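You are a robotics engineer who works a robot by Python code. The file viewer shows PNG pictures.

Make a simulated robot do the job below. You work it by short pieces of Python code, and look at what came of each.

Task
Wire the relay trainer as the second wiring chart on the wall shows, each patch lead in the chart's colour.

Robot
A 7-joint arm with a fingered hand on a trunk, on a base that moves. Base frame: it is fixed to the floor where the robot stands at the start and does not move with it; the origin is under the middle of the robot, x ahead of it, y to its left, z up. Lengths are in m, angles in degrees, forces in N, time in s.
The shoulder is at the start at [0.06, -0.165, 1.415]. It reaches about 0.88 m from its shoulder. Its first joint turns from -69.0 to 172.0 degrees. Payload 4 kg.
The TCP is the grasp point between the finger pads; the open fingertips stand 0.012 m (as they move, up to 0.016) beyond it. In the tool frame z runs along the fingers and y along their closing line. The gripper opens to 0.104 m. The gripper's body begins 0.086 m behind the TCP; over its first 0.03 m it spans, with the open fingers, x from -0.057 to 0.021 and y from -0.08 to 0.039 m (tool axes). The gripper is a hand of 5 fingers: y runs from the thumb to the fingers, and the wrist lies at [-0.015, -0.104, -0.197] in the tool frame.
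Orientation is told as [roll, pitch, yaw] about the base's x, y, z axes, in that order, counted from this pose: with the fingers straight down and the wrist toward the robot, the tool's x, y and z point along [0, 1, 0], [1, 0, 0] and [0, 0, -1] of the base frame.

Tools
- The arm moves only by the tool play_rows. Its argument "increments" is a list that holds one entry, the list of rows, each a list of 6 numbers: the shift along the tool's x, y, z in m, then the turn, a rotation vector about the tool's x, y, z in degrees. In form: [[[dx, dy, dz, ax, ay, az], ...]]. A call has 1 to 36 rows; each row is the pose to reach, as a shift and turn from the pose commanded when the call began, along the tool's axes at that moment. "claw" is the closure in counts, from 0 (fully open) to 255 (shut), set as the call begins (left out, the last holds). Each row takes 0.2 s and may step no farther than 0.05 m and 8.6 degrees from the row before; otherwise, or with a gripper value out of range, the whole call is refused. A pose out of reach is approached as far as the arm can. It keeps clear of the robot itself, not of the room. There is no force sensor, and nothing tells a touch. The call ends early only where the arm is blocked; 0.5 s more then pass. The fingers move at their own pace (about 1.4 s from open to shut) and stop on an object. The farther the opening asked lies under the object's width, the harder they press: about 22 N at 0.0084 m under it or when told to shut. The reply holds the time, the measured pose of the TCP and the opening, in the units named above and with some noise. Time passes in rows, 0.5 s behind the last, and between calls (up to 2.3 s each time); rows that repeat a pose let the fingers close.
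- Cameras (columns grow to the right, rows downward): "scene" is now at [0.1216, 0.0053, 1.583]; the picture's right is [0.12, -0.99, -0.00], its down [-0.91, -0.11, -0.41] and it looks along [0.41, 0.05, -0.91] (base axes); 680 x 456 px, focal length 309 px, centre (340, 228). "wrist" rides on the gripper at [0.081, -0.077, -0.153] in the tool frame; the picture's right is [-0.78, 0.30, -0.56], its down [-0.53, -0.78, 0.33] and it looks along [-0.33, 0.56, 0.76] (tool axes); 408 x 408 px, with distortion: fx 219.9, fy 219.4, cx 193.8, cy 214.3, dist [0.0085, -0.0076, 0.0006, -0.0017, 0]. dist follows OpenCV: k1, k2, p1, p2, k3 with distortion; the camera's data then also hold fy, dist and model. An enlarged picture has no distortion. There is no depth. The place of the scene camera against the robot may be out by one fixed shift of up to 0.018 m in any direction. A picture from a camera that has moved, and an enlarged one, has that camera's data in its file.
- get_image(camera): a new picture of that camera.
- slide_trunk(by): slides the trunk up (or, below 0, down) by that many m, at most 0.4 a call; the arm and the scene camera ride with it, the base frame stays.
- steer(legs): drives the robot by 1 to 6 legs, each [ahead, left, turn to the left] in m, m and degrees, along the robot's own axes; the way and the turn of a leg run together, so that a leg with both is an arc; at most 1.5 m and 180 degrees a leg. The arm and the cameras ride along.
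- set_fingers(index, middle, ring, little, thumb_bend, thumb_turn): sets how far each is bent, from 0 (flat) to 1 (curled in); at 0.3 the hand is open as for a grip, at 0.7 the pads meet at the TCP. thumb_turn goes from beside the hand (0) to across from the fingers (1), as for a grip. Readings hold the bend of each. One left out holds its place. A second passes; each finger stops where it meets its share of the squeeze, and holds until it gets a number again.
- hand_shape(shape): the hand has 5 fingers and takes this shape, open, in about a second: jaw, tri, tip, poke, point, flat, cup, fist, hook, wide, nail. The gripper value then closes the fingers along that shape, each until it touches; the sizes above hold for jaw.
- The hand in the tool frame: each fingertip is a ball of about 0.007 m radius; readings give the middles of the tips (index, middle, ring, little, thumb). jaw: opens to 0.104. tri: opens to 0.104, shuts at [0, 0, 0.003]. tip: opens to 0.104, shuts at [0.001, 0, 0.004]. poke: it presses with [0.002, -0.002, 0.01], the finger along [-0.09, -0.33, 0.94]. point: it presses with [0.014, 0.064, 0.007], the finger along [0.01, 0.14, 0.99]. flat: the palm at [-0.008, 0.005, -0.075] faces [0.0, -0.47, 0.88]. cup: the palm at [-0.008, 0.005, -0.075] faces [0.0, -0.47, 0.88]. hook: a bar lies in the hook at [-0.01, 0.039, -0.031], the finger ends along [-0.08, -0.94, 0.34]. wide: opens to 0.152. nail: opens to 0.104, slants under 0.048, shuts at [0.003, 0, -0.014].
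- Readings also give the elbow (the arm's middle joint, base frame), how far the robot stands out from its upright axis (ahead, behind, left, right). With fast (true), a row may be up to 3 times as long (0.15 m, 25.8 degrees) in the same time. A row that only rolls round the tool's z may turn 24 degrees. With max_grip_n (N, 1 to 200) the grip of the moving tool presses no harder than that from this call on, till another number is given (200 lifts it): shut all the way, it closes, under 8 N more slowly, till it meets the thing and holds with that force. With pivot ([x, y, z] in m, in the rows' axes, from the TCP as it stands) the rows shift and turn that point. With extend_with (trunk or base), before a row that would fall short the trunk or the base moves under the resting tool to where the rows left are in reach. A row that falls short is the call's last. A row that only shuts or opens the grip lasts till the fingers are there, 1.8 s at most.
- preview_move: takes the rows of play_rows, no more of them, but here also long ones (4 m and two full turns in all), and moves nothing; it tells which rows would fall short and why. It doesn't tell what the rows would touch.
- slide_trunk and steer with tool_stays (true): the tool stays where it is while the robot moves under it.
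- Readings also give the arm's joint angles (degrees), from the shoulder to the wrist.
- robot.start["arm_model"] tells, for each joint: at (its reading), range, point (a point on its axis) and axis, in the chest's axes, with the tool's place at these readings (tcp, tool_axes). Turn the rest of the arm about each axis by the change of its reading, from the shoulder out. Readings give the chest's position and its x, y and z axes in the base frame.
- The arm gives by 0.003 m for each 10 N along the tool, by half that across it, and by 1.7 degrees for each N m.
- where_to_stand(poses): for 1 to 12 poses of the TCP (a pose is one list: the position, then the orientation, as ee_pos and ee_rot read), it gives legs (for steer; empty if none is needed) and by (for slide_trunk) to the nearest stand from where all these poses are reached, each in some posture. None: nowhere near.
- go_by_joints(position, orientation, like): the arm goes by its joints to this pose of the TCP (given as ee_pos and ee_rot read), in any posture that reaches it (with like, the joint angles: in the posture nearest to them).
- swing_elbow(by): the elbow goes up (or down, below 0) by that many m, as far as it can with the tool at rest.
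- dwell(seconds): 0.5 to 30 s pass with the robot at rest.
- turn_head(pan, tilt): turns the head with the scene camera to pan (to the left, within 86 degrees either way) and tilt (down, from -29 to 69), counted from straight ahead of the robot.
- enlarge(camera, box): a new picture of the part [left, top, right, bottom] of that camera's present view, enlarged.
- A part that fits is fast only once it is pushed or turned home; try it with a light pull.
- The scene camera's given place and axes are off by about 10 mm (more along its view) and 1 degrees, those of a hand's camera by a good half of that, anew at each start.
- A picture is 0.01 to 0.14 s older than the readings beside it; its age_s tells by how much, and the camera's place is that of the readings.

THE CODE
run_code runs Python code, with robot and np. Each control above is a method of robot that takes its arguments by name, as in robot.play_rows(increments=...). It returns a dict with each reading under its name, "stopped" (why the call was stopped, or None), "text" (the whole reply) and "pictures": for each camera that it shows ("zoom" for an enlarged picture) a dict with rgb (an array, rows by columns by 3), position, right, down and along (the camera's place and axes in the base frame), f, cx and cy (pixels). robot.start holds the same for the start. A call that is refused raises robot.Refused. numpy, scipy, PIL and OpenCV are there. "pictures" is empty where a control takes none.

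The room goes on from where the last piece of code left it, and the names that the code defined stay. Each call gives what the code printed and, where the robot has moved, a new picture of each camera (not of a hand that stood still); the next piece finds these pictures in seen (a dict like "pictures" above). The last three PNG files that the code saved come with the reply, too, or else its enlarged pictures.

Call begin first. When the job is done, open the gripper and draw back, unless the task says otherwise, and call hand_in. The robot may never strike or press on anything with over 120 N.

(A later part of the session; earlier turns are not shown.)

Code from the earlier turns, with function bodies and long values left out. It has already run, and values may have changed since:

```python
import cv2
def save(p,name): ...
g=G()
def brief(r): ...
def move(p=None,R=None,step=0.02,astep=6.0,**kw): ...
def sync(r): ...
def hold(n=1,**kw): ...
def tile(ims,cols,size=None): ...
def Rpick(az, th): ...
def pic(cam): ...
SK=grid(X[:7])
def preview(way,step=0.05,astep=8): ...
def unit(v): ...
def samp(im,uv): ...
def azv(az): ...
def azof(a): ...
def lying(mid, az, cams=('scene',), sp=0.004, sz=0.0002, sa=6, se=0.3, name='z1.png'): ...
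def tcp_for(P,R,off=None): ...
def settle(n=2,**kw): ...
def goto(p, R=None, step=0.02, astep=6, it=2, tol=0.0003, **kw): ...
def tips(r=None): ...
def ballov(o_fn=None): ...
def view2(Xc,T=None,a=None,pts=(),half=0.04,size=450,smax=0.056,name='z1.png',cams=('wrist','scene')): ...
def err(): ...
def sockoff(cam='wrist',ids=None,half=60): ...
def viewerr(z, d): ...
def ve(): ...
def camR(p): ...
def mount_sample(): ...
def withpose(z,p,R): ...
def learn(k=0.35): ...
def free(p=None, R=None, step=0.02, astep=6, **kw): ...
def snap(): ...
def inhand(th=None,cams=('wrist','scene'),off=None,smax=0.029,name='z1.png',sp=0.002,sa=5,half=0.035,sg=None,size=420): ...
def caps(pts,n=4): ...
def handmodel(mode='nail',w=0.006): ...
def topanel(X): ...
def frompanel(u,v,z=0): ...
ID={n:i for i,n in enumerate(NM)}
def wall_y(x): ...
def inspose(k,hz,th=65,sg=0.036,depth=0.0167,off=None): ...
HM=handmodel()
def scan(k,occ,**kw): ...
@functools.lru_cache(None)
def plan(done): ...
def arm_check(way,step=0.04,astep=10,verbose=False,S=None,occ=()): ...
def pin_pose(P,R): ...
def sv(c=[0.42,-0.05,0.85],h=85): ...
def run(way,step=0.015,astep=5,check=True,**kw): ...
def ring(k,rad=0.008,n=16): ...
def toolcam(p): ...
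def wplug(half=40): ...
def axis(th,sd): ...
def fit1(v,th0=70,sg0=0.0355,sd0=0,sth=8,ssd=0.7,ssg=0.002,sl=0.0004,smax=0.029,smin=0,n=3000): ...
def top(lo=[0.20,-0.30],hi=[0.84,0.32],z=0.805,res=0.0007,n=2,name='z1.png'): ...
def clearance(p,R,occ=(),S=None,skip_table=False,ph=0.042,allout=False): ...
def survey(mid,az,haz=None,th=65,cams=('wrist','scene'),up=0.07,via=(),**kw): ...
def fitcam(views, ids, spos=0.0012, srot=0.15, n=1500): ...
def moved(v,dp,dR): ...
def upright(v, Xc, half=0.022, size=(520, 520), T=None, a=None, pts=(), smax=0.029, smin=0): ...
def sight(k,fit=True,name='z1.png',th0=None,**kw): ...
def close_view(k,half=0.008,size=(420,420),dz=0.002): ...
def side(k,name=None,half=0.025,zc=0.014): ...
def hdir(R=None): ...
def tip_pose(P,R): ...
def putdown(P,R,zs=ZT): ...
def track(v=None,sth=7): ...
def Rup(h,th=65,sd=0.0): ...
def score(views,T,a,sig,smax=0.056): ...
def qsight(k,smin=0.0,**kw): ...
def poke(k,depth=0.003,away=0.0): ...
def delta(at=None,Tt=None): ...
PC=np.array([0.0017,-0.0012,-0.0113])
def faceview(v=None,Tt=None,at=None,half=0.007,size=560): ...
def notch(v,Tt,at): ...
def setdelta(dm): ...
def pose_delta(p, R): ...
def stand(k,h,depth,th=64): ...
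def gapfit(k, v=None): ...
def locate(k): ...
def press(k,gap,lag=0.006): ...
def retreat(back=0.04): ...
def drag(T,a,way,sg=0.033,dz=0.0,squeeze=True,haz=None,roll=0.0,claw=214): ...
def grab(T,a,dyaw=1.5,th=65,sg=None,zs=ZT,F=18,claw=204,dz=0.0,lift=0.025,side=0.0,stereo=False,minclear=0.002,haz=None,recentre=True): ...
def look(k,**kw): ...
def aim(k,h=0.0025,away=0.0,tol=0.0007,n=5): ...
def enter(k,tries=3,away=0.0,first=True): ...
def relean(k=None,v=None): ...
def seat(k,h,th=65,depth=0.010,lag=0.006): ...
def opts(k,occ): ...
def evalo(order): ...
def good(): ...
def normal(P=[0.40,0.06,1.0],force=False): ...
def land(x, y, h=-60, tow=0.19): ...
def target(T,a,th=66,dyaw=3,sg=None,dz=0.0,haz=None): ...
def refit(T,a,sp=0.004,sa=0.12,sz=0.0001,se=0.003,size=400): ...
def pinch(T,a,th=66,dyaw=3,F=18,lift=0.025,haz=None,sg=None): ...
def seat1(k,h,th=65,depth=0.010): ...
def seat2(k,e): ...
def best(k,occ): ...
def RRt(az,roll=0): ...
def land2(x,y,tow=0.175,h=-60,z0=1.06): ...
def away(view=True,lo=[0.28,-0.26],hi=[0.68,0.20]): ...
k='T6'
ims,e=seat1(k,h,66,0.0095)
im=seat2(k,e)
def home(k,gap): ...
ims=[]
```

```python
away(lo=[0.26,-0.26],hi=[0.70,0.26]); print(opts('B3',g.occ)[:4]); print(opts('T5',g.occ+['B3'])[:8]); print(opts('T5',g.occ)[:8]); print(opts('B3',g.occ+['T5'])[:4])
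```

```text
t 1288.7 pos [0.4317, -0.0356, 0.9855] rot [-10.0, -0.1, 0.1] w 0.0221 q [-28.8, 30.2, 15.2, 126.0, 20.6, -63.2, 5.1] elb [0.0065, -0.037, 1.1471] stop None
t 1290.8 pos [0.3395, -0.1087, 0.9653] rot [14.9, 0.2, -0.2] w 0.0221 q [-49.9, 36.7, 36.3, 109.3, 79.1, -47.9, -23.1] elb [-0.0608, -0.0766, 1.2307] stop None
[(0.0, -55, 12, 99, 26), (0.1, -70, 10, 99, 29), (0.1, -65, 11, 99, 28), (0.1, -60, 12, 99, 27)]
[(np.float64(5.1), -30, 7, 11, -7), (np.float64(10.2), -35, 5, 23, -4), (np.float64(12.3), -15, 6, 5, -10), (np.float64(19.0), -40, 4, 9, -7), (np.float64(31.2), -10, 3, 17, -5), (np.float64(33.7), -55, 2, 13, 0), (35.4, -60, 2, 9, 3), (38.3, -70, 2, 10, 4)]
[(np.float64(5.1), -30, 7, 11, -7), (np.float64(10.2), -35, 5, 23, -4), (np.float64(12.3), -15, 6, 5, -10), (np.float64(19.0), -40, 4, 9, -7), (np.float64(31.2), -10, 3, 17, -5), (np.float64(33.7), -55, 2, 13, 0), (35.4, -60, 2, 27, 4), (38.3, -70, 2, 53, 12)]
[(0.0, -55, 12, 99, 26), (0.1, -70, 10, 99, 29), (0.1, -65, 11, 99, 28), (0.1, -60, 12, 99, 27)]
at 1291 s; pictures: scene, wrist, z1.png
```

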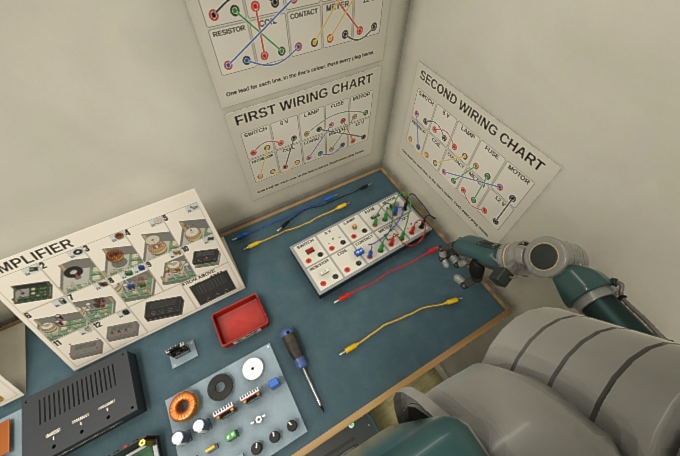

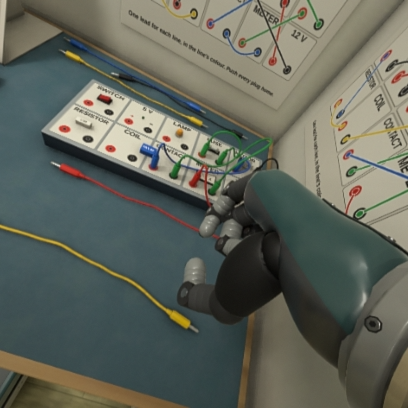

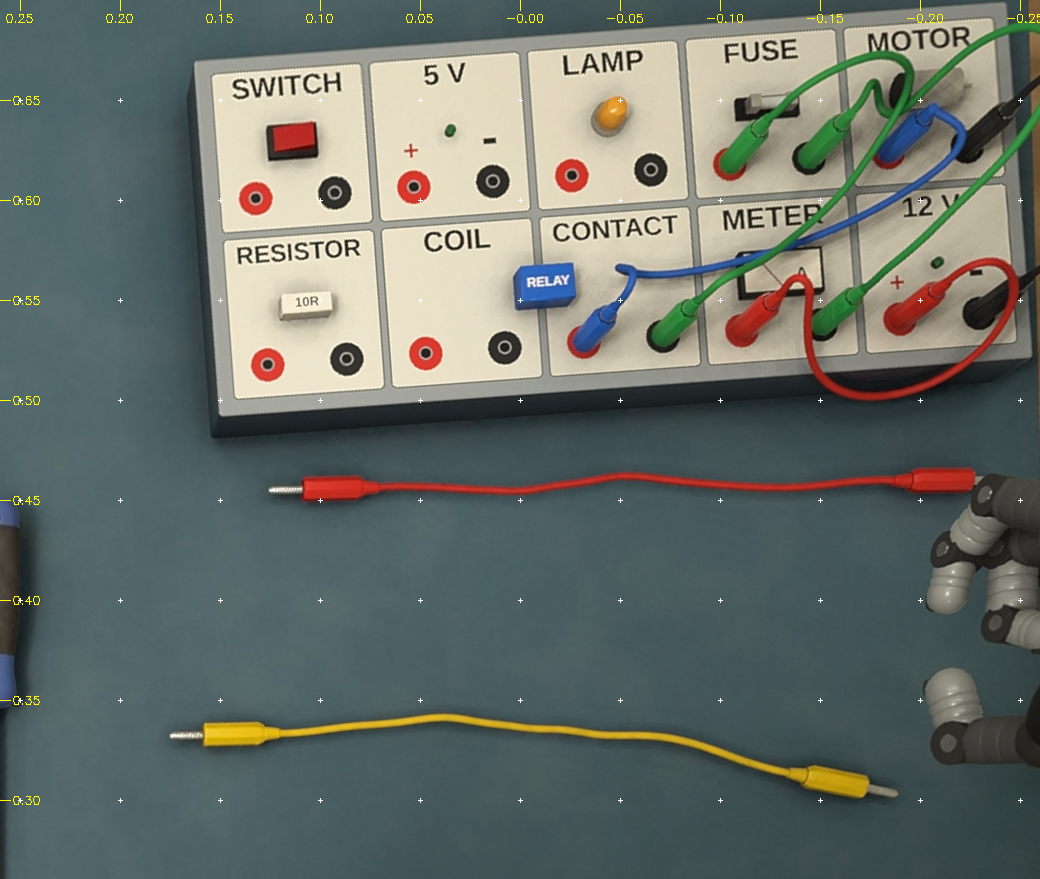

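```python
S=SK[ID['T5']]; occ=g.occ+['B3']
for hh in (-25,-30,-35,-45,-55,-60,-65,-70):
    for th,sd,z in ((65,0,0.0275),(65,-5,0.0275),(65,5,0.0275),(60,0,0.0275),(70,0,0.0275)):
        print(hh,th,sd,[(c[0],c[1]) for c in clearance(*pin_pose(S+[0,0,z],Rup(hh,th,sd)),occ,HM,True,allout=True)[:3]],end=' | ')
    print()
```

```text
-25 65 0 [('B5', 1), ('B4', 7), ('lamp', 7)] | -25 65 -5 [('B5', -3), ('B4', 7), ('T6', 7)] | -25 65 5 [('B5', 4), ('lamp', 6), ('B4', 8)] | -25 60 0 [('B5', 6), ('lamp', 7), ('T6', 7)] | -25 70 0 [('B5', -5), ('B4', 0), ('lamp', 7)] | 
-30 65 0 [('B5', 2), ('lamp', 6), ('B4', 10)] | -30 65 -5 [('B5', -2), ('lamp', 8), ('B4', 8)] | -30 65 5 [('lamp', 4), ('B5', 5), ('T6', 10)] | -30 60 0 [('lamp', 6), ('B5', 6), ('T6', 10)] | -30 70 0 [('B5', -3), ('B4', 3), ('lamp', 6)] | 
-35 65 0 [('B5', 3), ('lamp', 5), ('B4', 8)] | -35 65 -5 [('B5', 0), ('B4', 7), ('lamp', 7)] | -35 65 5 [('lamp', 3), ('B5', 7), ('B4', 9)] | -35 60 0 [('lamp', 5), ('B5', 7), ('T6', 12)] | -35 70 0 [('B5', 0), ('B4', 1), ('lamp', 5)] | 
-45 65 0 [('lamp', 4), ('B4', 5), ('B5', 8)] | -45 65 -5 [('B4', 2), ('B5', 5), ('lamp', 6)] | -45 65 5 [('lamp', 2), ('B4', 8), ('B5', 11)] | -45 60 0 [('lamp', 4), ('B5', 10), ('B4', 11)] | -45 70 0 [('B4', -2), ('lamp', 4), ('B5', 6)] | 
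-55 65 0 [('lamp', 3), ('B4', 7), ('B5', 12)] | -55 65 -5 [('B4', 4), ('lamp', 5), ('B5', 10)] | -55 65 5 [('lamp', 1), ('B4', 11), ('B5', 14)] | -55 60 0 [('lamp', 3), ('B4', 12), ('B5', 13)] | -55 70 0 [('B4', 3), ('lamp', 3), ('B3', 9)] | 
-60 65 0 [('lamp', 3), ('B4', 10), ('B5', 13)] | -60 65 -5 [('lamp', 5), ('B4', 6), ('B5', 12)] | -60 65 5 [('lamp', 1), ('B4', 13), ('B5', 16)] | -60 60 0 [('lamp', 3), ('B4', 14), ('B5', 14)] | -60 70 0 [('lamp', 3), ('B4', 6), ('B3', 7)] | 
-65 65 0 [('lamp', 4), ('B4', 12), ('B3', 15)] | -65 65 -5 [('lamp', 5), ('B4', 9), ('B3', 11)] | -65 65 5 [('lamp', 1), ('B4', 16), ('box', 18)] | -65 60 0 [('lamp', 4), ('B4', 15), ('B5', 16)] | -65 70 0 [('lamp', 3), ('B3', 7), ('B4', 10)] | 
-70 65 0 [('lamp', 4), ('box', 7), ('B4', 15)] | -70 65 -5 [('box', 2), ('lamp', 6), ('B3', 11)] | -70 65 5 [('lamp', 2), ('box', 12), ('B4', 18)] | -70 60 0 [('lamp', 4), ('B4', 17), ('box', 17)] | -70 70 0 [('box', 1), ('lamp', 4), ('B3', 8)] | 
at 1291 s; pictures: none, as the robot has not moved
```

```python
T,a=survey([0.7225,0.254,0.8055],90,cams=('wrist',),up=0.08,via=[pin_pose([0.45,0.07,1.0],Rpick(90,80)),pin_pose([0.64,0.19,0.96],Rpick(90,70))],sz=0.0001,sp=0.003,sa=4)
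P,R=target(T,a); print(clearance(*pin_pose(P,R),g.occ,handmodel(w=0.021),True,allout=True)); print(preview([pin_pose(P,R)])[:200])
```

```text
ik True q end [ 23.  10. -14.  60.  38. -42.   4.] elbow-wall 0.213 worst (0.055, 'back', 7, array([0.698, 0.212, 0.871]))
t 1296.5 pos [0.6978, 0.213, 0.8741] rot [25.0, -0.1, 0.1] w 0.0217 q [23.1, 12.2, -18.0, 62.0, 38.7, -41.4, 7.4] elb [0.2818, 0.0735, 1.1075] stop None
tip [0.7261 0.2849 0.8055] pinch [0.7278 0.2489 0.8055] az 92.8 el 0.0 [4.26]
[('back', 22, 7), ('box', 45, 64), ('sign', 60, 0), ('switch', 62, 68)]
would fall short: row 2 (row 2: the arm is stretched; short by 0.01 m and 1.0 degrees; the last pose is in reach with the trunk moved by -0.1 m; with extend_with the robot looks for a place from which
at 1296 s; pictures: scene, wrist, z1.png
```

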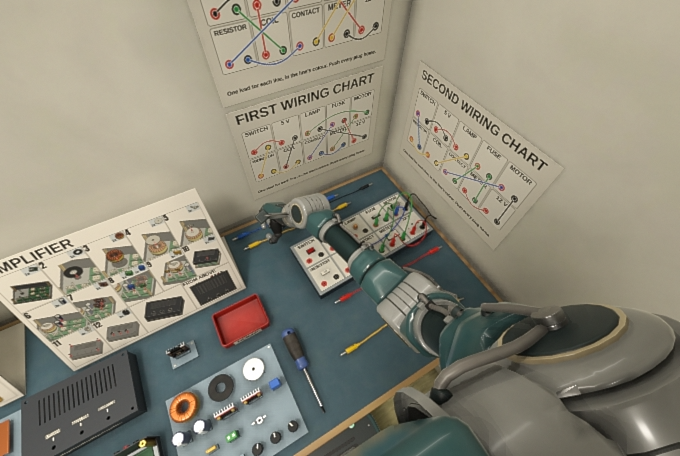

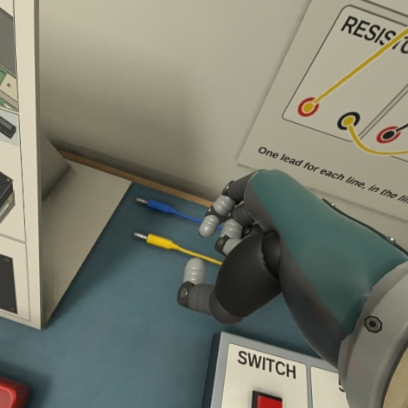

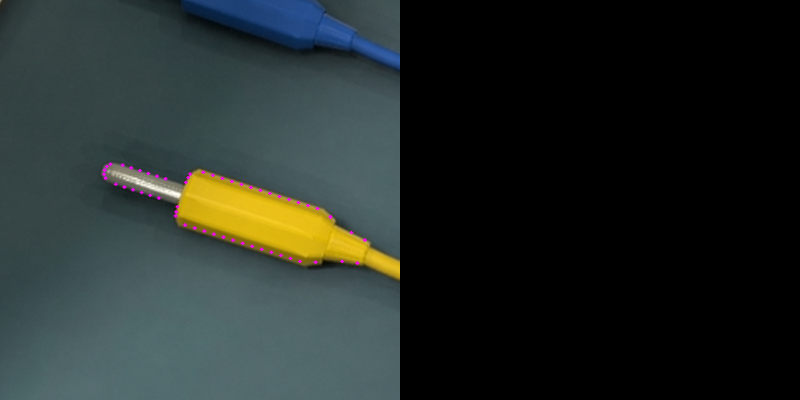

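```python
r=robot.slide_trunk(by=-0.08,tool_stays=True); sync(r); r=hold(2); sync(r); brief(r); print(r.get('chest position'), [k for k in r.keys()])
T,a=survey(T-a*0.03,azof(a),cams=('wrist',),up=0.07,sz=0.0001,sp=0.003,sa=3)
P,R=target(T,a); print(preview([pin_pose(P,R)])[:100])
grab(T,a,th=66,dyaw=3); print(good())
```

```text
t 1298.8 pos [0.6971, 0.2129, 0.8728] rot [25.0, -0.1, 0.1] w 0.0217 q [22.8, 15.0, -17.0, 77.2, 34.4, -53.8, 16.8] elb [0.2781, 0.0558, 1.0353] stop None
[0.0756, 0.2996, 1.3321] ['stopped', 'text', 't', 'ee_pos', 'ee_rot', 'grip_width', 'shape', 'bend', 'fingertips', 'joint angles', 'elbow', "joints allow a turn about the tool's z of", 'trunk travel left (down, up)', 'robot x, y, heading', 'stands out', 'chest position', 'chest axes', 'head pan, tilt', 'pictures']
ik True q end [ 25.  15. -18.  72.  39. -52.  11.] elbow-wall 0.337 worst (0.0474, 'back', 7, array([0.705, 0.212, 0.861]))
t 1300.3 pos [0.7073, 0.2105, 0.8612] rot [25.2, -0.1, 2.7] w 0.0217 q [25.2, 15.0, -17.9, 71.4, 38.9, -51.6, 10.9] elb [0.2896, 0.0586, 1.0389] stop None
tip [0.725  0.2859 0.8056] pinch [0.7267 0.2499 0.8056] az 92.7 el 0.1 [4.07]
every row is in reach
fingertips at the last pose, as now bent (base frame): [[0.746, 0.253, 0.808],
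clear [('back', 23, 7), ('box', 45, 64), ('sign', 59, 0), ('switch', 62, 68)]
recentre [ 1.9 -0.4  0. ] az 93.3 [4.28]
down (array([-1.3,  0.8, -0.3]), array([ 0. ,  0. , -0.2]))
shut (array([-1.1,  1. , -0.6]), array([ 0. ,  0. , -0.2])) 0.007
width 0.0038 [0.0043, 0.0078, -0.0131] [0.0024, -0.0133, -0.0151]
theta 66.4 side 1.5 sg 0.0352 dy -0.0005 score 5.11 tip [ 0.034  -0.0008  0.0028]
hold: width 0.0038 tips gap 0.0211 lean seen -0.17611435369623282 model -1.0
True
at 1311 s; pictures: scene, wrist, z1.png
```

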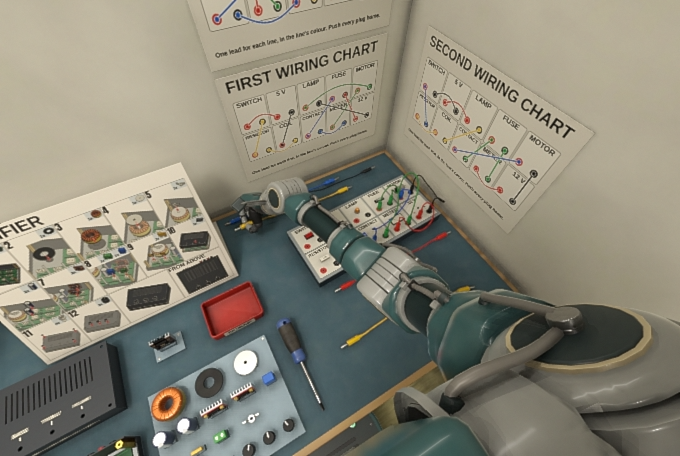

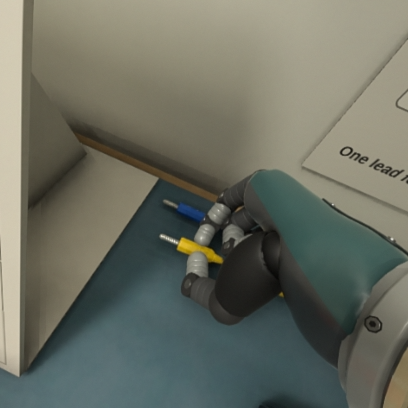

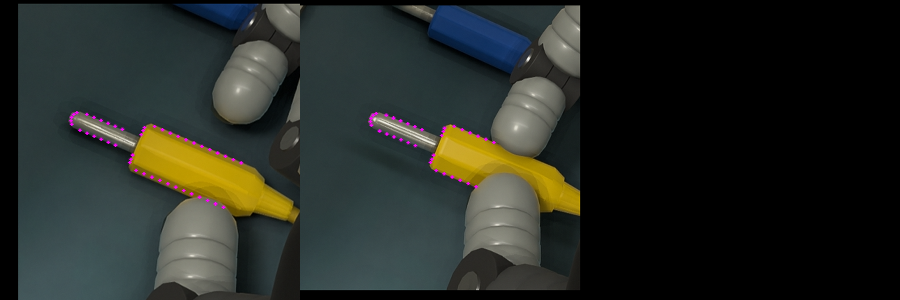

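```python
ims=[]; R=Rup(-60,65,g.sd*0.5)
way=[pin_pose([0.715,0.235,0.89],Rpick(92,72)),pin_pose([0.70,0.20,0.94],Rpick(90,82))]
r=run(way,0.012,4)
r=robot.slide_trunk(by=0.08); sync(r); r=hold(2); sync(r); brief(r); print(r['chest position'])
way=[pin_pose([0.695,0.17,1.07],Rpick(90,110)),pin_pose([0.68,0.19,1.135],Rpick(90,120))]
r=run(way,0.012,4); sv([0.68,0.17,0.9],70)
way=[pin_pose([0.56,0.21,1.135],R),pin_pose([0.43,0.20,1.125],R),pin_pose([0.385,0.15,1.10],R),pin_pose([0.38,0.13,1.088],R)]
print(preview(way)[:300]); r=run(way,0.012,4); brief(r); robot.dwell(seconds=6); track(); sv([0.42,0.08,0.88],70)
save(tile(ims,2,(600,600)),'z1.png')
```

```text
t 1316.0 pos [0.7, 0.1998, 1.0043] rot [8.0, 0.1, 0.2] w 0.0041 q [28.8, 18.5, -26.4, 86.7, 19.5, -68.4, 27.5] elb [0.3043, 0.0407, 1.1361] stop None
[0.0753, 0.3004, 1.4096]
every row is in reach
fingertips at the last pose, as now bent (base frame): [[0.386, 0.134, 1.087], [0.36, 0.16, 1.118], [0.36, 0.159, 1.135], [0.359, 0.158, 1.148], [0.368, 0.125, 1.088]]
t 1329.2 pos [0.3883, 0.1187, 1.0859] rot [-64.9, 0.7, 29.8] w 0.0042 q [-4.0, 44.4, -65.7, 141.8, -57.5, -97.5, 8.7] elb [0.119, -0.0865, 1.1578] stop None
theta 71.9 side 1.8 sg 0.0357 dy -0.0005 score 3.82 tip [ 0.0357 -0.0005 -0.0002]
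at 1336 s; pictures: scene, wrist, z1.png
```

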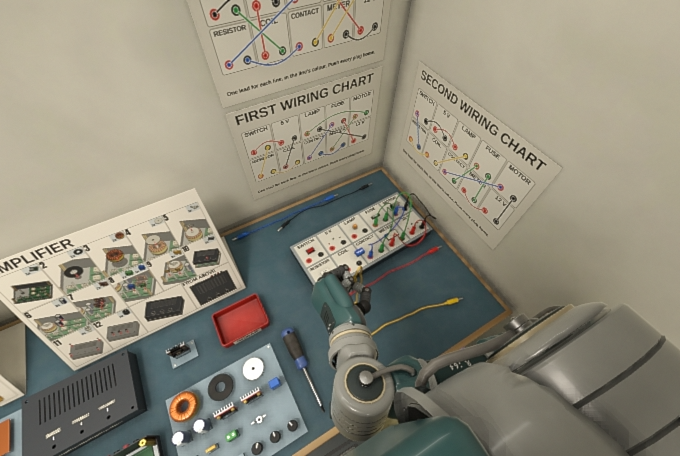

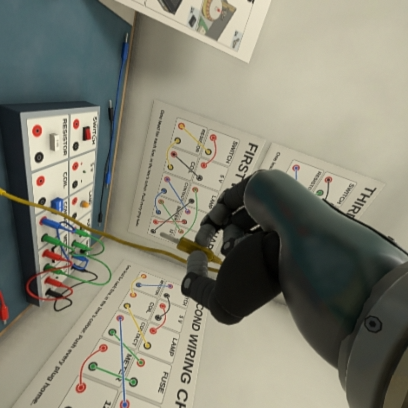

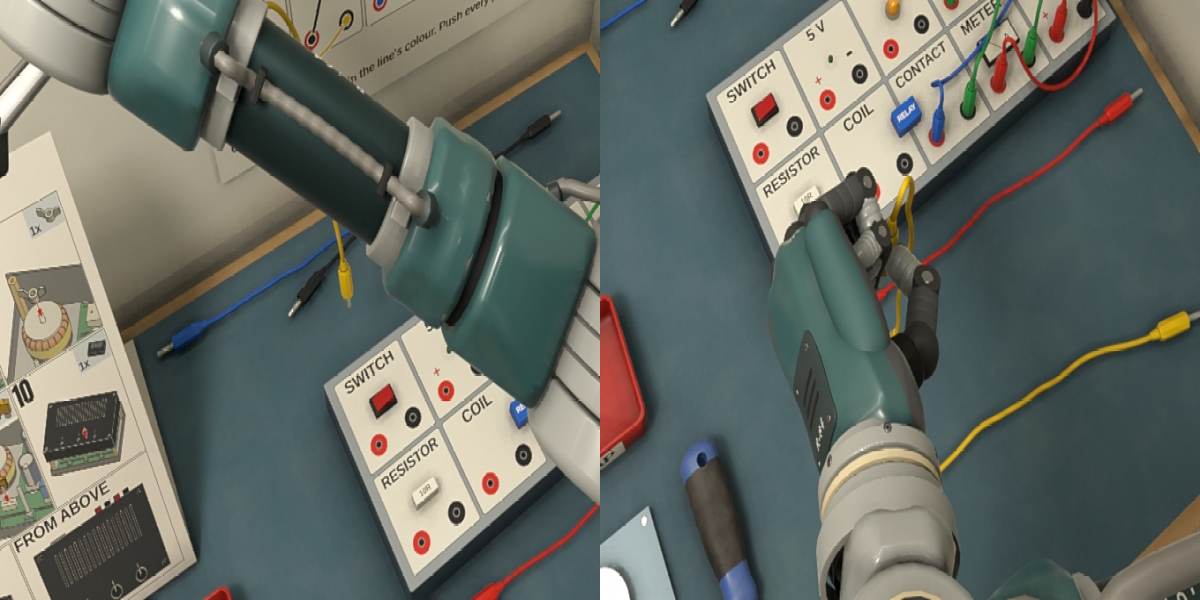

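```python
land2(0.372,0.13)
```

```text
t 1343.6 pos [0.3795, -0.0567, 0.9073] rot [-64.9, 0.7, 29.8] w 0.0042 q [-11.3, 61.9, -62.9, 107.6, -60.1, -73.5, 55.3] elb [0.1047, -0.1517, 1.2356] stop None
theta 76.9 side 1.3 sg 0.0355 dy -0.0006 score 3.23 tip [ 0.0363 -0.001  -0.0033]
at 1344 s; pictures: scene, wrist, z2.png
```

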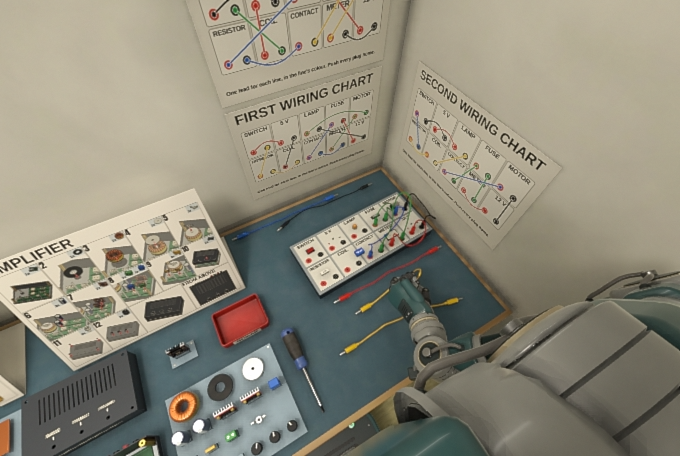

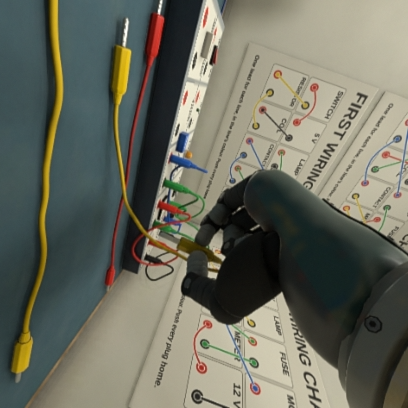

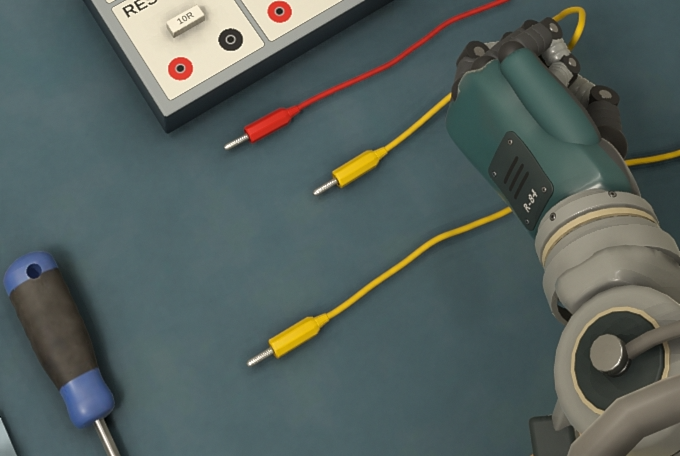

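```python
k='B3'; h=-58; R=Rup(h,67,g.sd*0.5); S=SK[ID[k]]
way=[pin_pose([0.44,-0.02,0.93],R),pin_pose(S+[-0.005,0,0.09],R),pin_pose(S+[0,0,0.058],R)]
print(arm_check(way,occ=g.occ))
r=run(way,0.008); brief(r); v=track()
im=side(k,half=0.035,zc=0.02); save(im,'z1.png')
```

```text
ik True q end [  5.  46. -60.  94. -53. -63.  41.] elbow-wall 0.137 worst (0.0273, 'B4', 12, array([0.522, 0.005, 0.889]))
(True, np.float64(0.1365513649737824), (0.0273, 'B4', 12, array([0.522, 0.005, 0.889])))
t 1349.7 pos [0.5207, 0.0067, 0.8908] rot [-67.0, 0.7, 32.2] w 0.0042 q [5.2, 46.0, -60.5, 94.5, -53.5, -63.1, 40.4] elb [0.1619, -0.095, 1.1637] stop None
theta 68.9 side 1.8 sg 0.0352 dy -0.0003 score 3.04 tip [ 0.0345 -0.0004  0.0014]
at 1350 s; pictures: scene, wrist, z1.png
```

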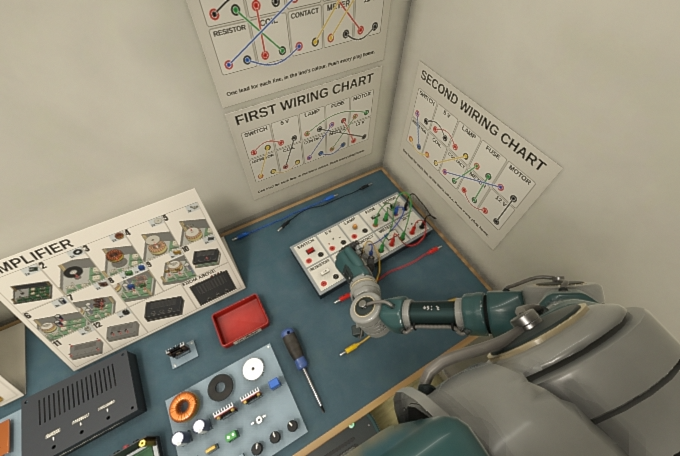

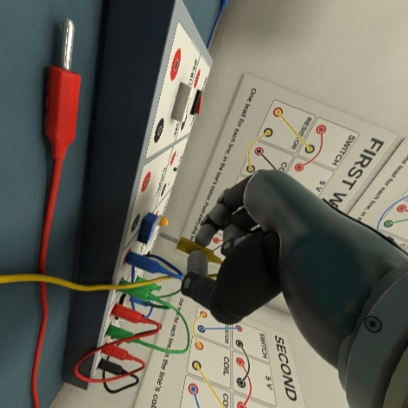

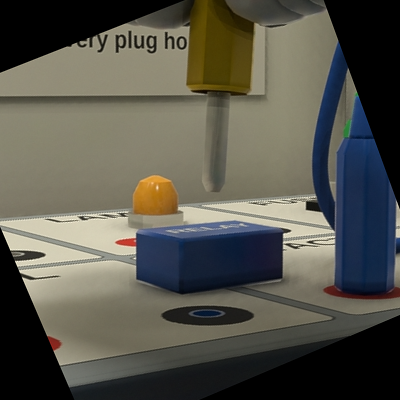

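```python
ok=enter(k,3); print(ok); save(tile(g.ims,3,(400,400)),'z1.png')
```

```text
B3 tip: away 0.3 right 1.4 up 22.7 | th 68.2 sg 35.1 | tilt away -0.6 right -1.9 | lag -0.7 |  3.01
     lean: model 0.4 seen 3.6 -> th 71.0 sd 0.7 away -1.6
  B3 tip: away 0.2 right -0.4 up 8.1 | th 72.0 sg 35.6 | tilt away -4.5 right -2.8 | lag -0.1 |  3.54
     lean: model 4.1 seen 4.1 -> th 72.0 sd 1.1 away 0.2
  B3 tip: away 0.9 right -0.3 up 2.8 | th 72.1 sg 35.6 | tilt away -4.5 right -2.9 | lag 0.2 |  3.83
     lean: model 4.1 seen 3.9 -> th 71.9 sd 1.3 away 1.0
  B3 tip: away 0.1 right 0.1 up 3.1 | th 72.3 sg 35.6 | tilt away -4.7 right -2.9 | lag 0.7 |  3.93
     lean: model 4.3 seen 3.9 -> th 72.0 sd 1.3 away 0.3
  B3 tip: away 0.3 right -0.1 up -4.9 | th 71.6 sg 37.5 | tilt away -3.9 right -2.8 | lag 0.3 |  4.33
IN
     lean: model 3.0 seen -2.6 -> th 71.6 sd 1.3 away 0.3
True
at 1354 s; pictures: scene, wrist, z1.png
```

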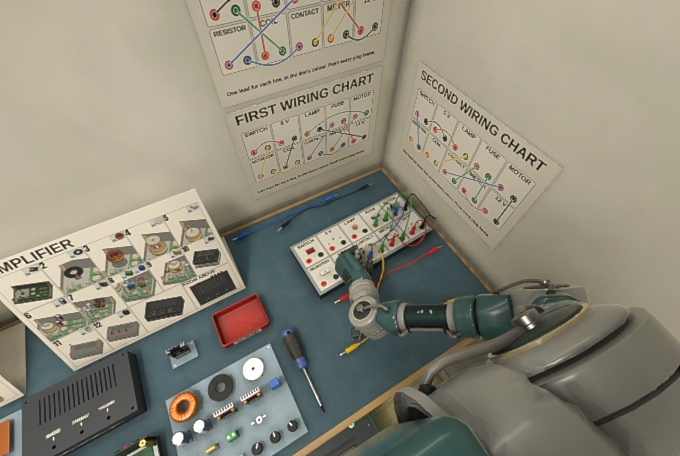

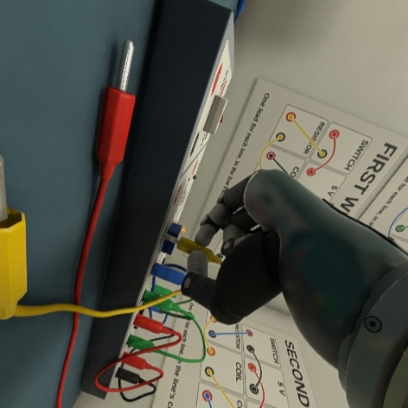

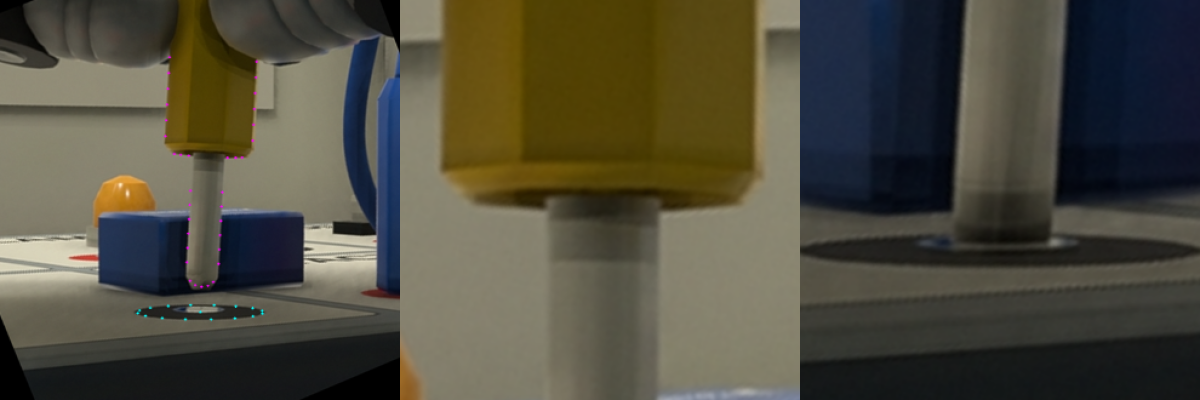

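```python
def setsg(sgn):
    sg=float((g.Tt-PC)@g.at); g.Tt=g.Tt+g.at*(sgn-sg); g.Tw=g.tp+g.tR@g.Tt
def seat1(k,h,th=65,depth=0.010):
    sg0=float((g.Tt-PC)@g.at)
    stand(k,h,0.0045,th); im0=cv2.resize(g.im,(400,400))
    sg=float((g.Tt-PC)@g.at)
    if sg>sg0+0.0007: setsg(sg0); print('  sg reset')
    d=(SK[ID[k]]-g.Tw)[2]
    move(g.p+[0,0,-(depth-d)-0.0008],step=0.0015,tol=0.012); hold(1); e,_=err(); print('  err',e)
    return [im0,side(k)],e
setsg(0.0356)
ims,e=seat1(k,h,64,0.0095); save(tile(ims,2),'z1.png')
```

```text
clear [('relay', 15, 0), ('box', 22, 0), ('B4', 24, 12), ('res', 34, 10)]
  B3 tip: away -0.7 right -0.1 up -4.5 | th 65.0 sg 35.2 | tilt away -0.6 right -0.3 | lag 0.0 |  4.76
  err [2.6 0.5 2.3]
at 1358 s; pictures: scene, wrist, z1.png
```

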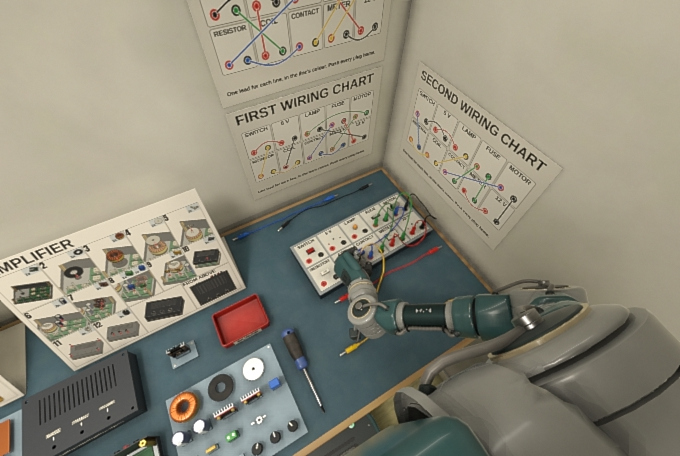

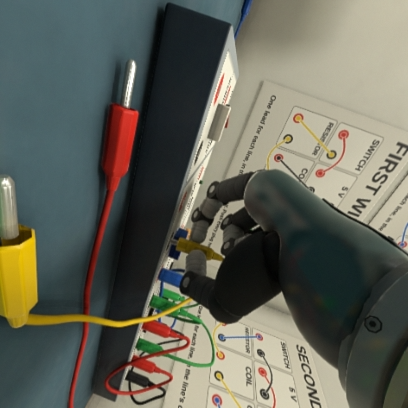

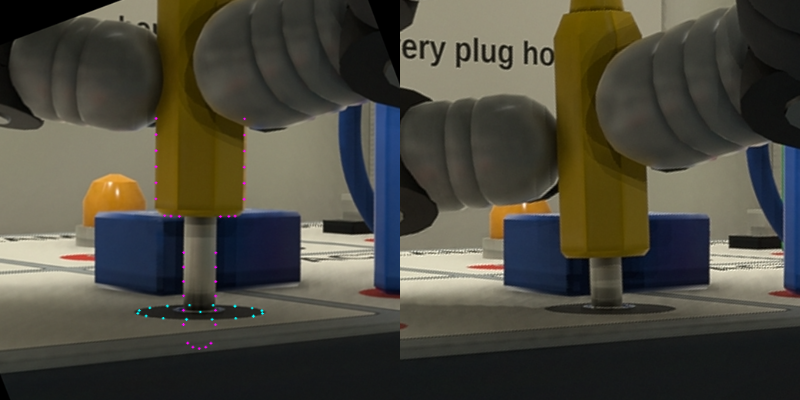

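```python
im=seat2(k,e); home(k,0.0064)
```

```text
press start offset [ 0.1 -0.9  0.7]
  pressed (array([ 0.8, -0.3,  7.5]), array([ 0.1, -0.5, -0. ]))
at 1374 s; pictures: scene, wrist, z1.png
```

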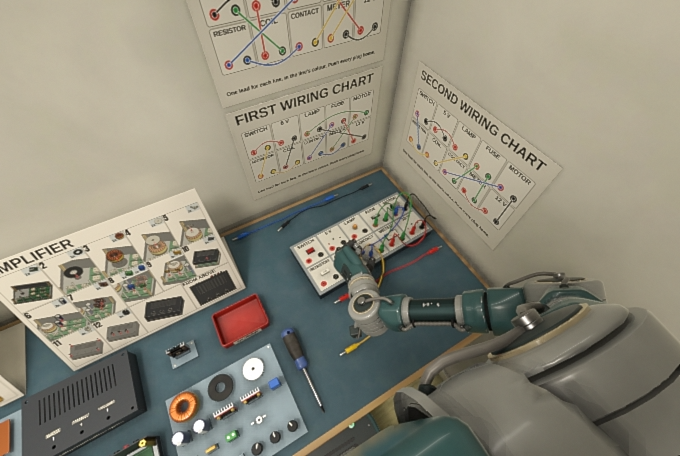

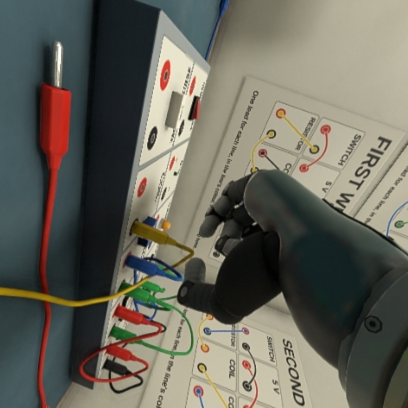

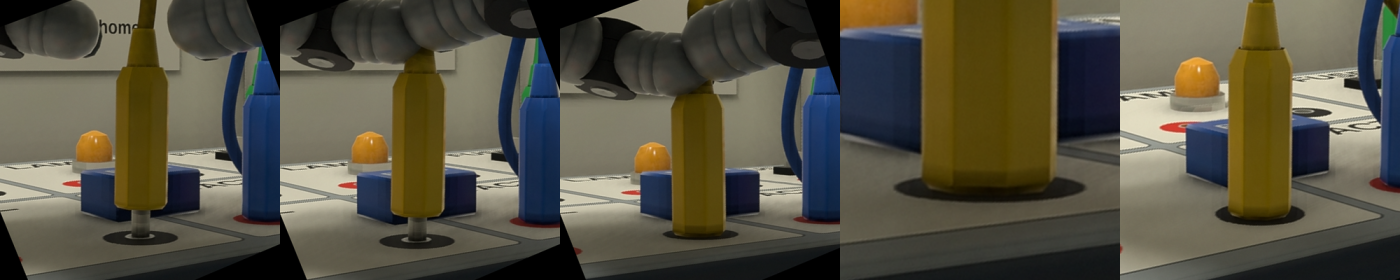

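```python
away()
```

```text
t 1381.2 pos [0.4307, -0.0376, 0.9882] rot [-10.1, 0.1, 0.0] w 0.021 q [-10.5, 85.1, -36.7, 126.2, 6.1, -47.9, 75.0] elb [0.1408, -0.2004, 1.372] stop None
t 1386.2 pos [0.34, -0.1088, 0.9643] rot [15.1, -0.1, 0.2] w 0.021 q [-44.3, 31.4, 38.7, 108.6, 76.3, -55.2, -26.0] elb [-0.0551, -0.0488, 1.1988] stop None
at 1386 s; pictures: scene, wrist, z1.png
```

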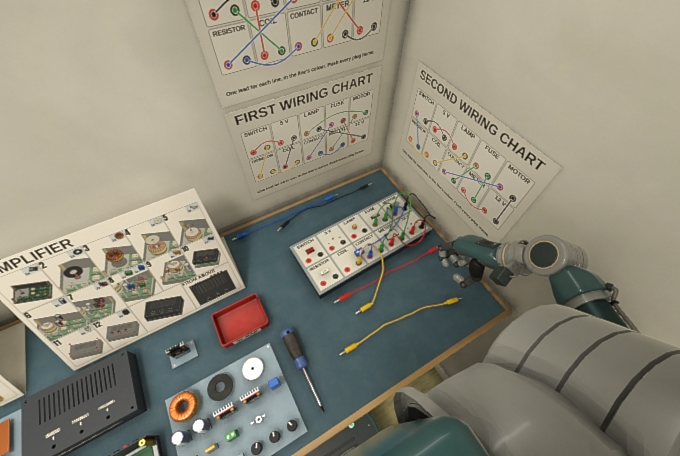

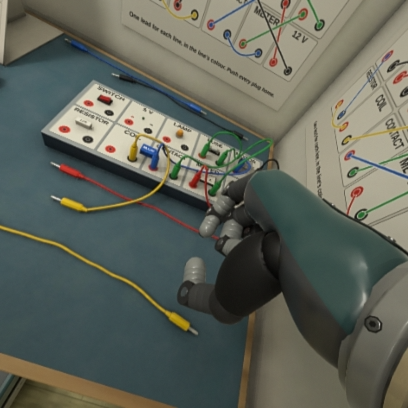

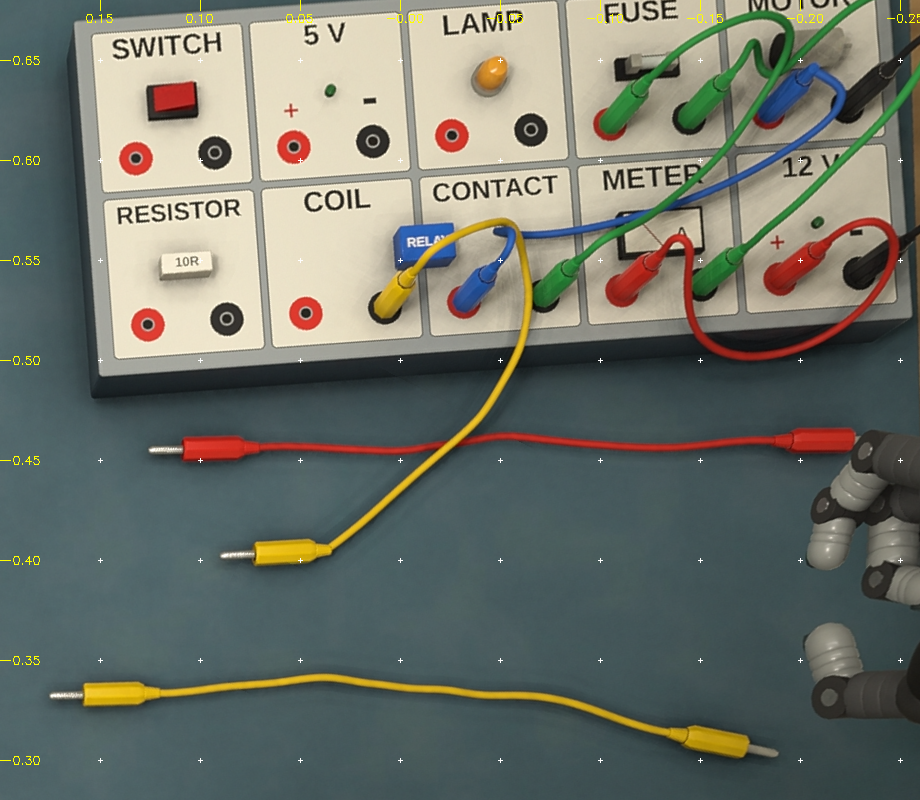

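```python
T,a=survey([0.404,0.059,0.8055],92,cams=('wrist',),sz=0.0003,sp=0.003,sa=4)
grab(T,a,th=65,dyaw=3,sg=0.0385); print(good())
```

```text
ik True q end [-31.  23.  18.  99.  71. -48. -28.] elbow-wall 0.248 worst (0.0663, 'table', 0, array([0.381, 0.016, 0.861]))
t 1388.5 pos [0.383, 0.0137, 0.8624] rot [24.9, -0.4, 2.0] w 0.021 q [-31.0, 23.4, 18.0, 98.4, 70.7, -48.0, -27.9] elb [-0.0119, -0.0018, 1.1381] stop None
tip [0.4037 0.0894 0.8056] pinch [0.4058 0.0535 0.8056] az 93.5 el -0.0 [4.18]
clear [('box', 22, 7), ('B3', 50, 7), ('B4', 54, 46), ('B5', 67, 46)]
recentre [-0.4 -1.   0. ] az 93.7 [4.42]
down (array([0.8, 2. , 1.3]), array([ 0. , -0.2, -0.1]))
shut (array([1. , 0.9, 0.6]), array([-0.1, -0.3, -0.3])) 0.0066
width 0.0048 [0.0034, 0.0082, -0.0129] [0.0033, -0.0119, -0.0146]
theta 65.3 side 0.9 sg 0.0375 dy -0.0002 score 4.98 tip [ 0.0358 -0.0007  0.0044]
hold: width 0.0048 tips gap 0.0201 lean seen -0.7044740553601695 model -2.5
True
at 1399 s; pictures: scene, wrist, z1.png
```

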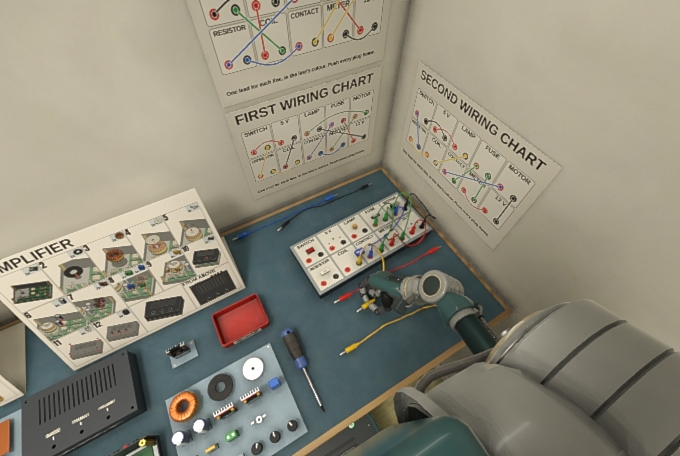

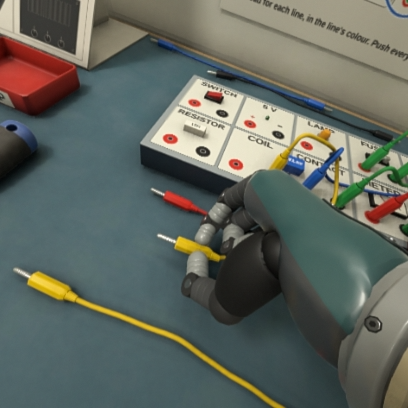

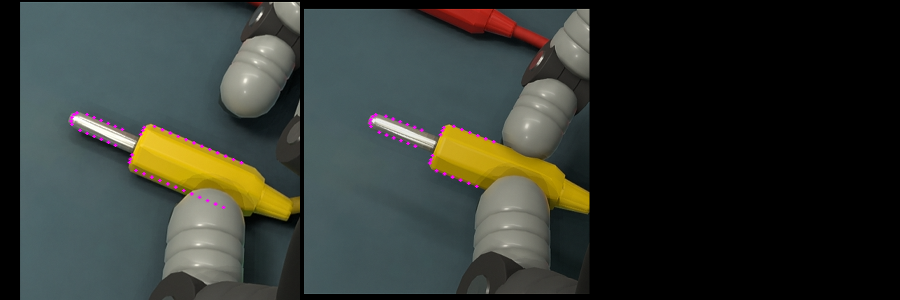

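```python
k='T5'; h=-58; S=SK[ID[k]]; R=Rup(h,64,g.sd*0.5); ims=[]
way=[pin_pose([0.415,0.04,0.88],Rpick(93,76)),pin_pose([0.43,0.01,0.95],Rpick(90,115)),pin_pose([0.46,-0.02,0.98],R)]
print(arm_check(way,occ=g.occ))
r=run(way,0.012,4); track()
way=[pin_pose([0.53,-0.05,0.99],R),pin_pose(S+[0,0,0.13],R),pin_pose(S+[0,0,0.09],R)]
print(arm_check(way,occ=g.occ))
r=run(way,0.01,4); brief(r); track(); sv([0.55,-0.05,0.87],60)
r=run([pin_pose(S+[0,0,0.06],R)],0.006); brief(r); track(); ims.append(side(k,half=0.035,zc=0.02))
save(tile(ims,2,(550,500)),'z1.png')
```

```text
ik True q end [-33.  18.   3. 117. -39. -27. -13.] elbow-wall 0.300 worst (0.0463, 'box', 7, array([0.411, 0.047, 0.842]))
(True, np.float64(0.29973112597014395), (0.0463, 'box', 7, array([0.411, 0.047, 0.842])))
theta 66.9 side 0.6 sg 0.0376 dy -0.0000 score 3.08 tip [ 0.0363 -0.0008  0.0034]
ik True q end [ -6.  21.  -4.  88. -38. -23.  -9.] elbow-wall 0.266 worst (0.0484, 'T6', 12, array([ 0.608, -0.065,  0.921]))
(True, np.float64(0.2663530959688296), (0.0484, 'T6', 12, array([ 0.608, -0.065,  0.921])))
t 1410.7 pos [0.6087, -0.063, 0.9222] rot [-63.8, 0.6, 31.8] w 0.0047 q [-6.2, 21.1, -4.5, 88.5, -38.0, -24.1, -9.7] elb [0.1169, 0.0177, 1.0955] stop None
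theta 68.0 side 0.9 sg 0.0376 dy -0.0001 score 3.21 tip [ 0.0365 -0.0007  0.0028]
t 1412.5 pos [0.6088, -0.0645, 0.8902] rot [-63.8, 0.5, 31.8] w 0.0047 q [-5.0, 16.3, -0.8, 81.8, -45.4, -17.7, -7.2] elb [0.1241, 0.044, 1.0872] stop None
theta 68.2 side 0.8 sg 0.0375 dy -0.0001 score 2.32 tip [ 0.0365 -0.0007  0.0027]
at 1413 s; pictures: scene, wrist, z1.png
```

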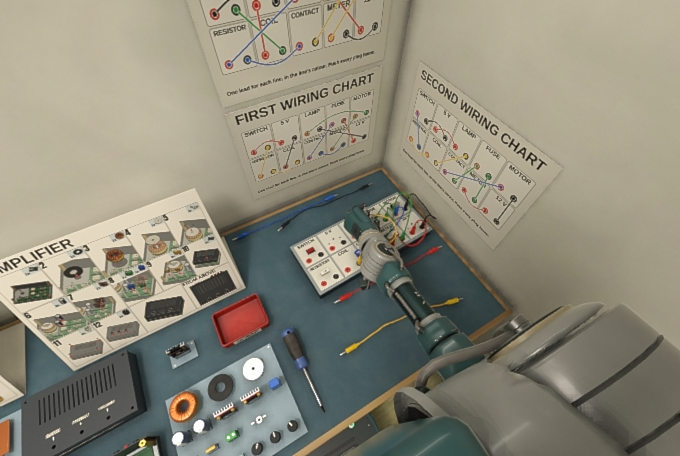

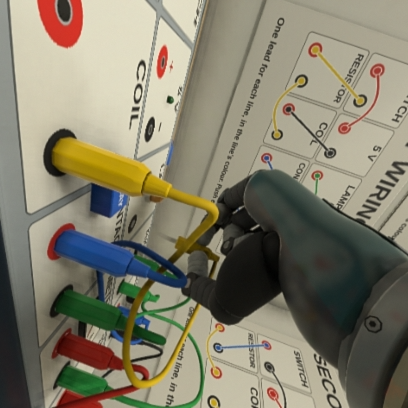

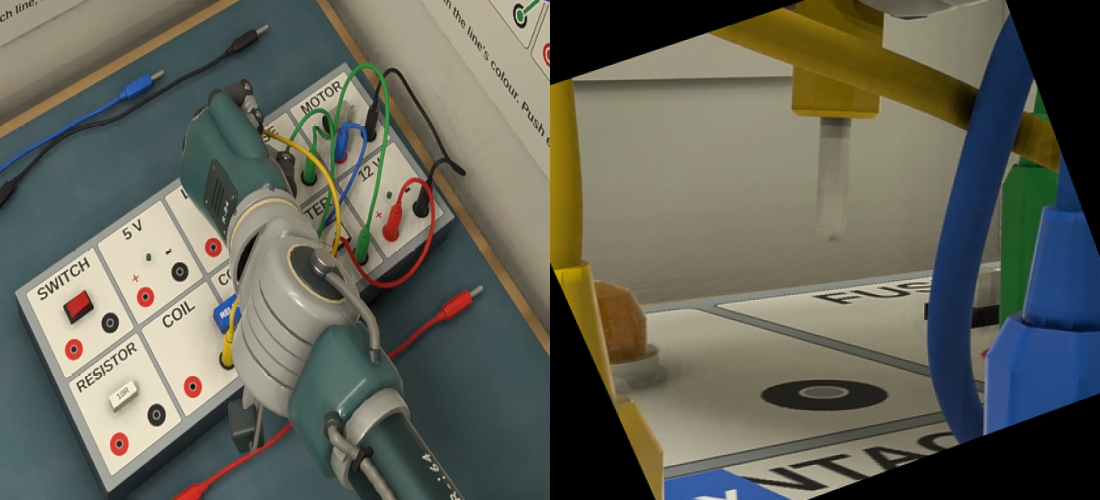

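```python
ok=enter(k,3); print(ok); brief(g.r); save(tile(g.ims,3,(400,400)),'z1.png')
```

```text
T5 tip: away 0.8 right 0.7 up 22.4 | th 68.7 sg 37.5 | tilt away -4.3 right -2.2 | lag 0.0 |  2.32
     lean: model 0.7 seen 0.0 -> th 68.7 sd 0.9 away 0.8
  T5 tip: away 0.2 right 0.9 up 6.8 | th 68.4 sg 37.8 | tilt away -4.0 right -2.3 | lag -0.9 |  3.00
     lean: model 0.2 seen 2.8 -> th 70.6 sd -0.1 away -1.3
  T5 tip: away 0.4 right -0.5 up 3.2 | th 69.7 sg 37.6 | tilt away -5.4 right -2.1 | lag -0.1 |  2.92
     lean: model 1.8 seen 2.5 -> th 70.4 sd -0.3 away -0.1
  T5 tip: away 0.3 right -1.8 up 0.7 | th 72.5 sg 35.1 | tilt away -8.0 right -3.3 | lag 0.5 |  3.36
miss, up 0.7
  T5 tip: away -3.6 right -2.1 up 3.4 | th 77.8 sg 36.6 | tilt away -13.0 right -5.0 | lag -1.1 |  2.91
     lean: model 9.8 seen 7.3 -> th 75.6 sd 0.6 away -2.0
  T5 tip: away -3.9 right -0.2 up 2.5 | th 77.7 sg 36.5 | tilt away -12.3 right -6.0 | lag -1.4 |  2.86
     lean: model 9.3 seen 7.4 -> th 76.0 sd 1.3 away -2.7
  T5 tip: away -1.5 right -0.4 up -2.3 | th 75.1 sg 36.7 | tilt away -9.7 right -5.6 | lag -0.6 |  3.54
IN
     lean: model 6.5 seen 4.3 -> th 73.1 sd 2.1 away -0.2
True
t 1419.6 pos [0.6079, -0.0658, 0.866] rot [-63.8, 0.4, 31.9] w 0.0043 q [-3.4, 10.9, 5.1, 75.5, -53.8, -10.7, -5.3] elb [0.1344, 0.0714, 1.0749] stop None
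at 1420 s; pictures: scene, wrist, z1.png
```

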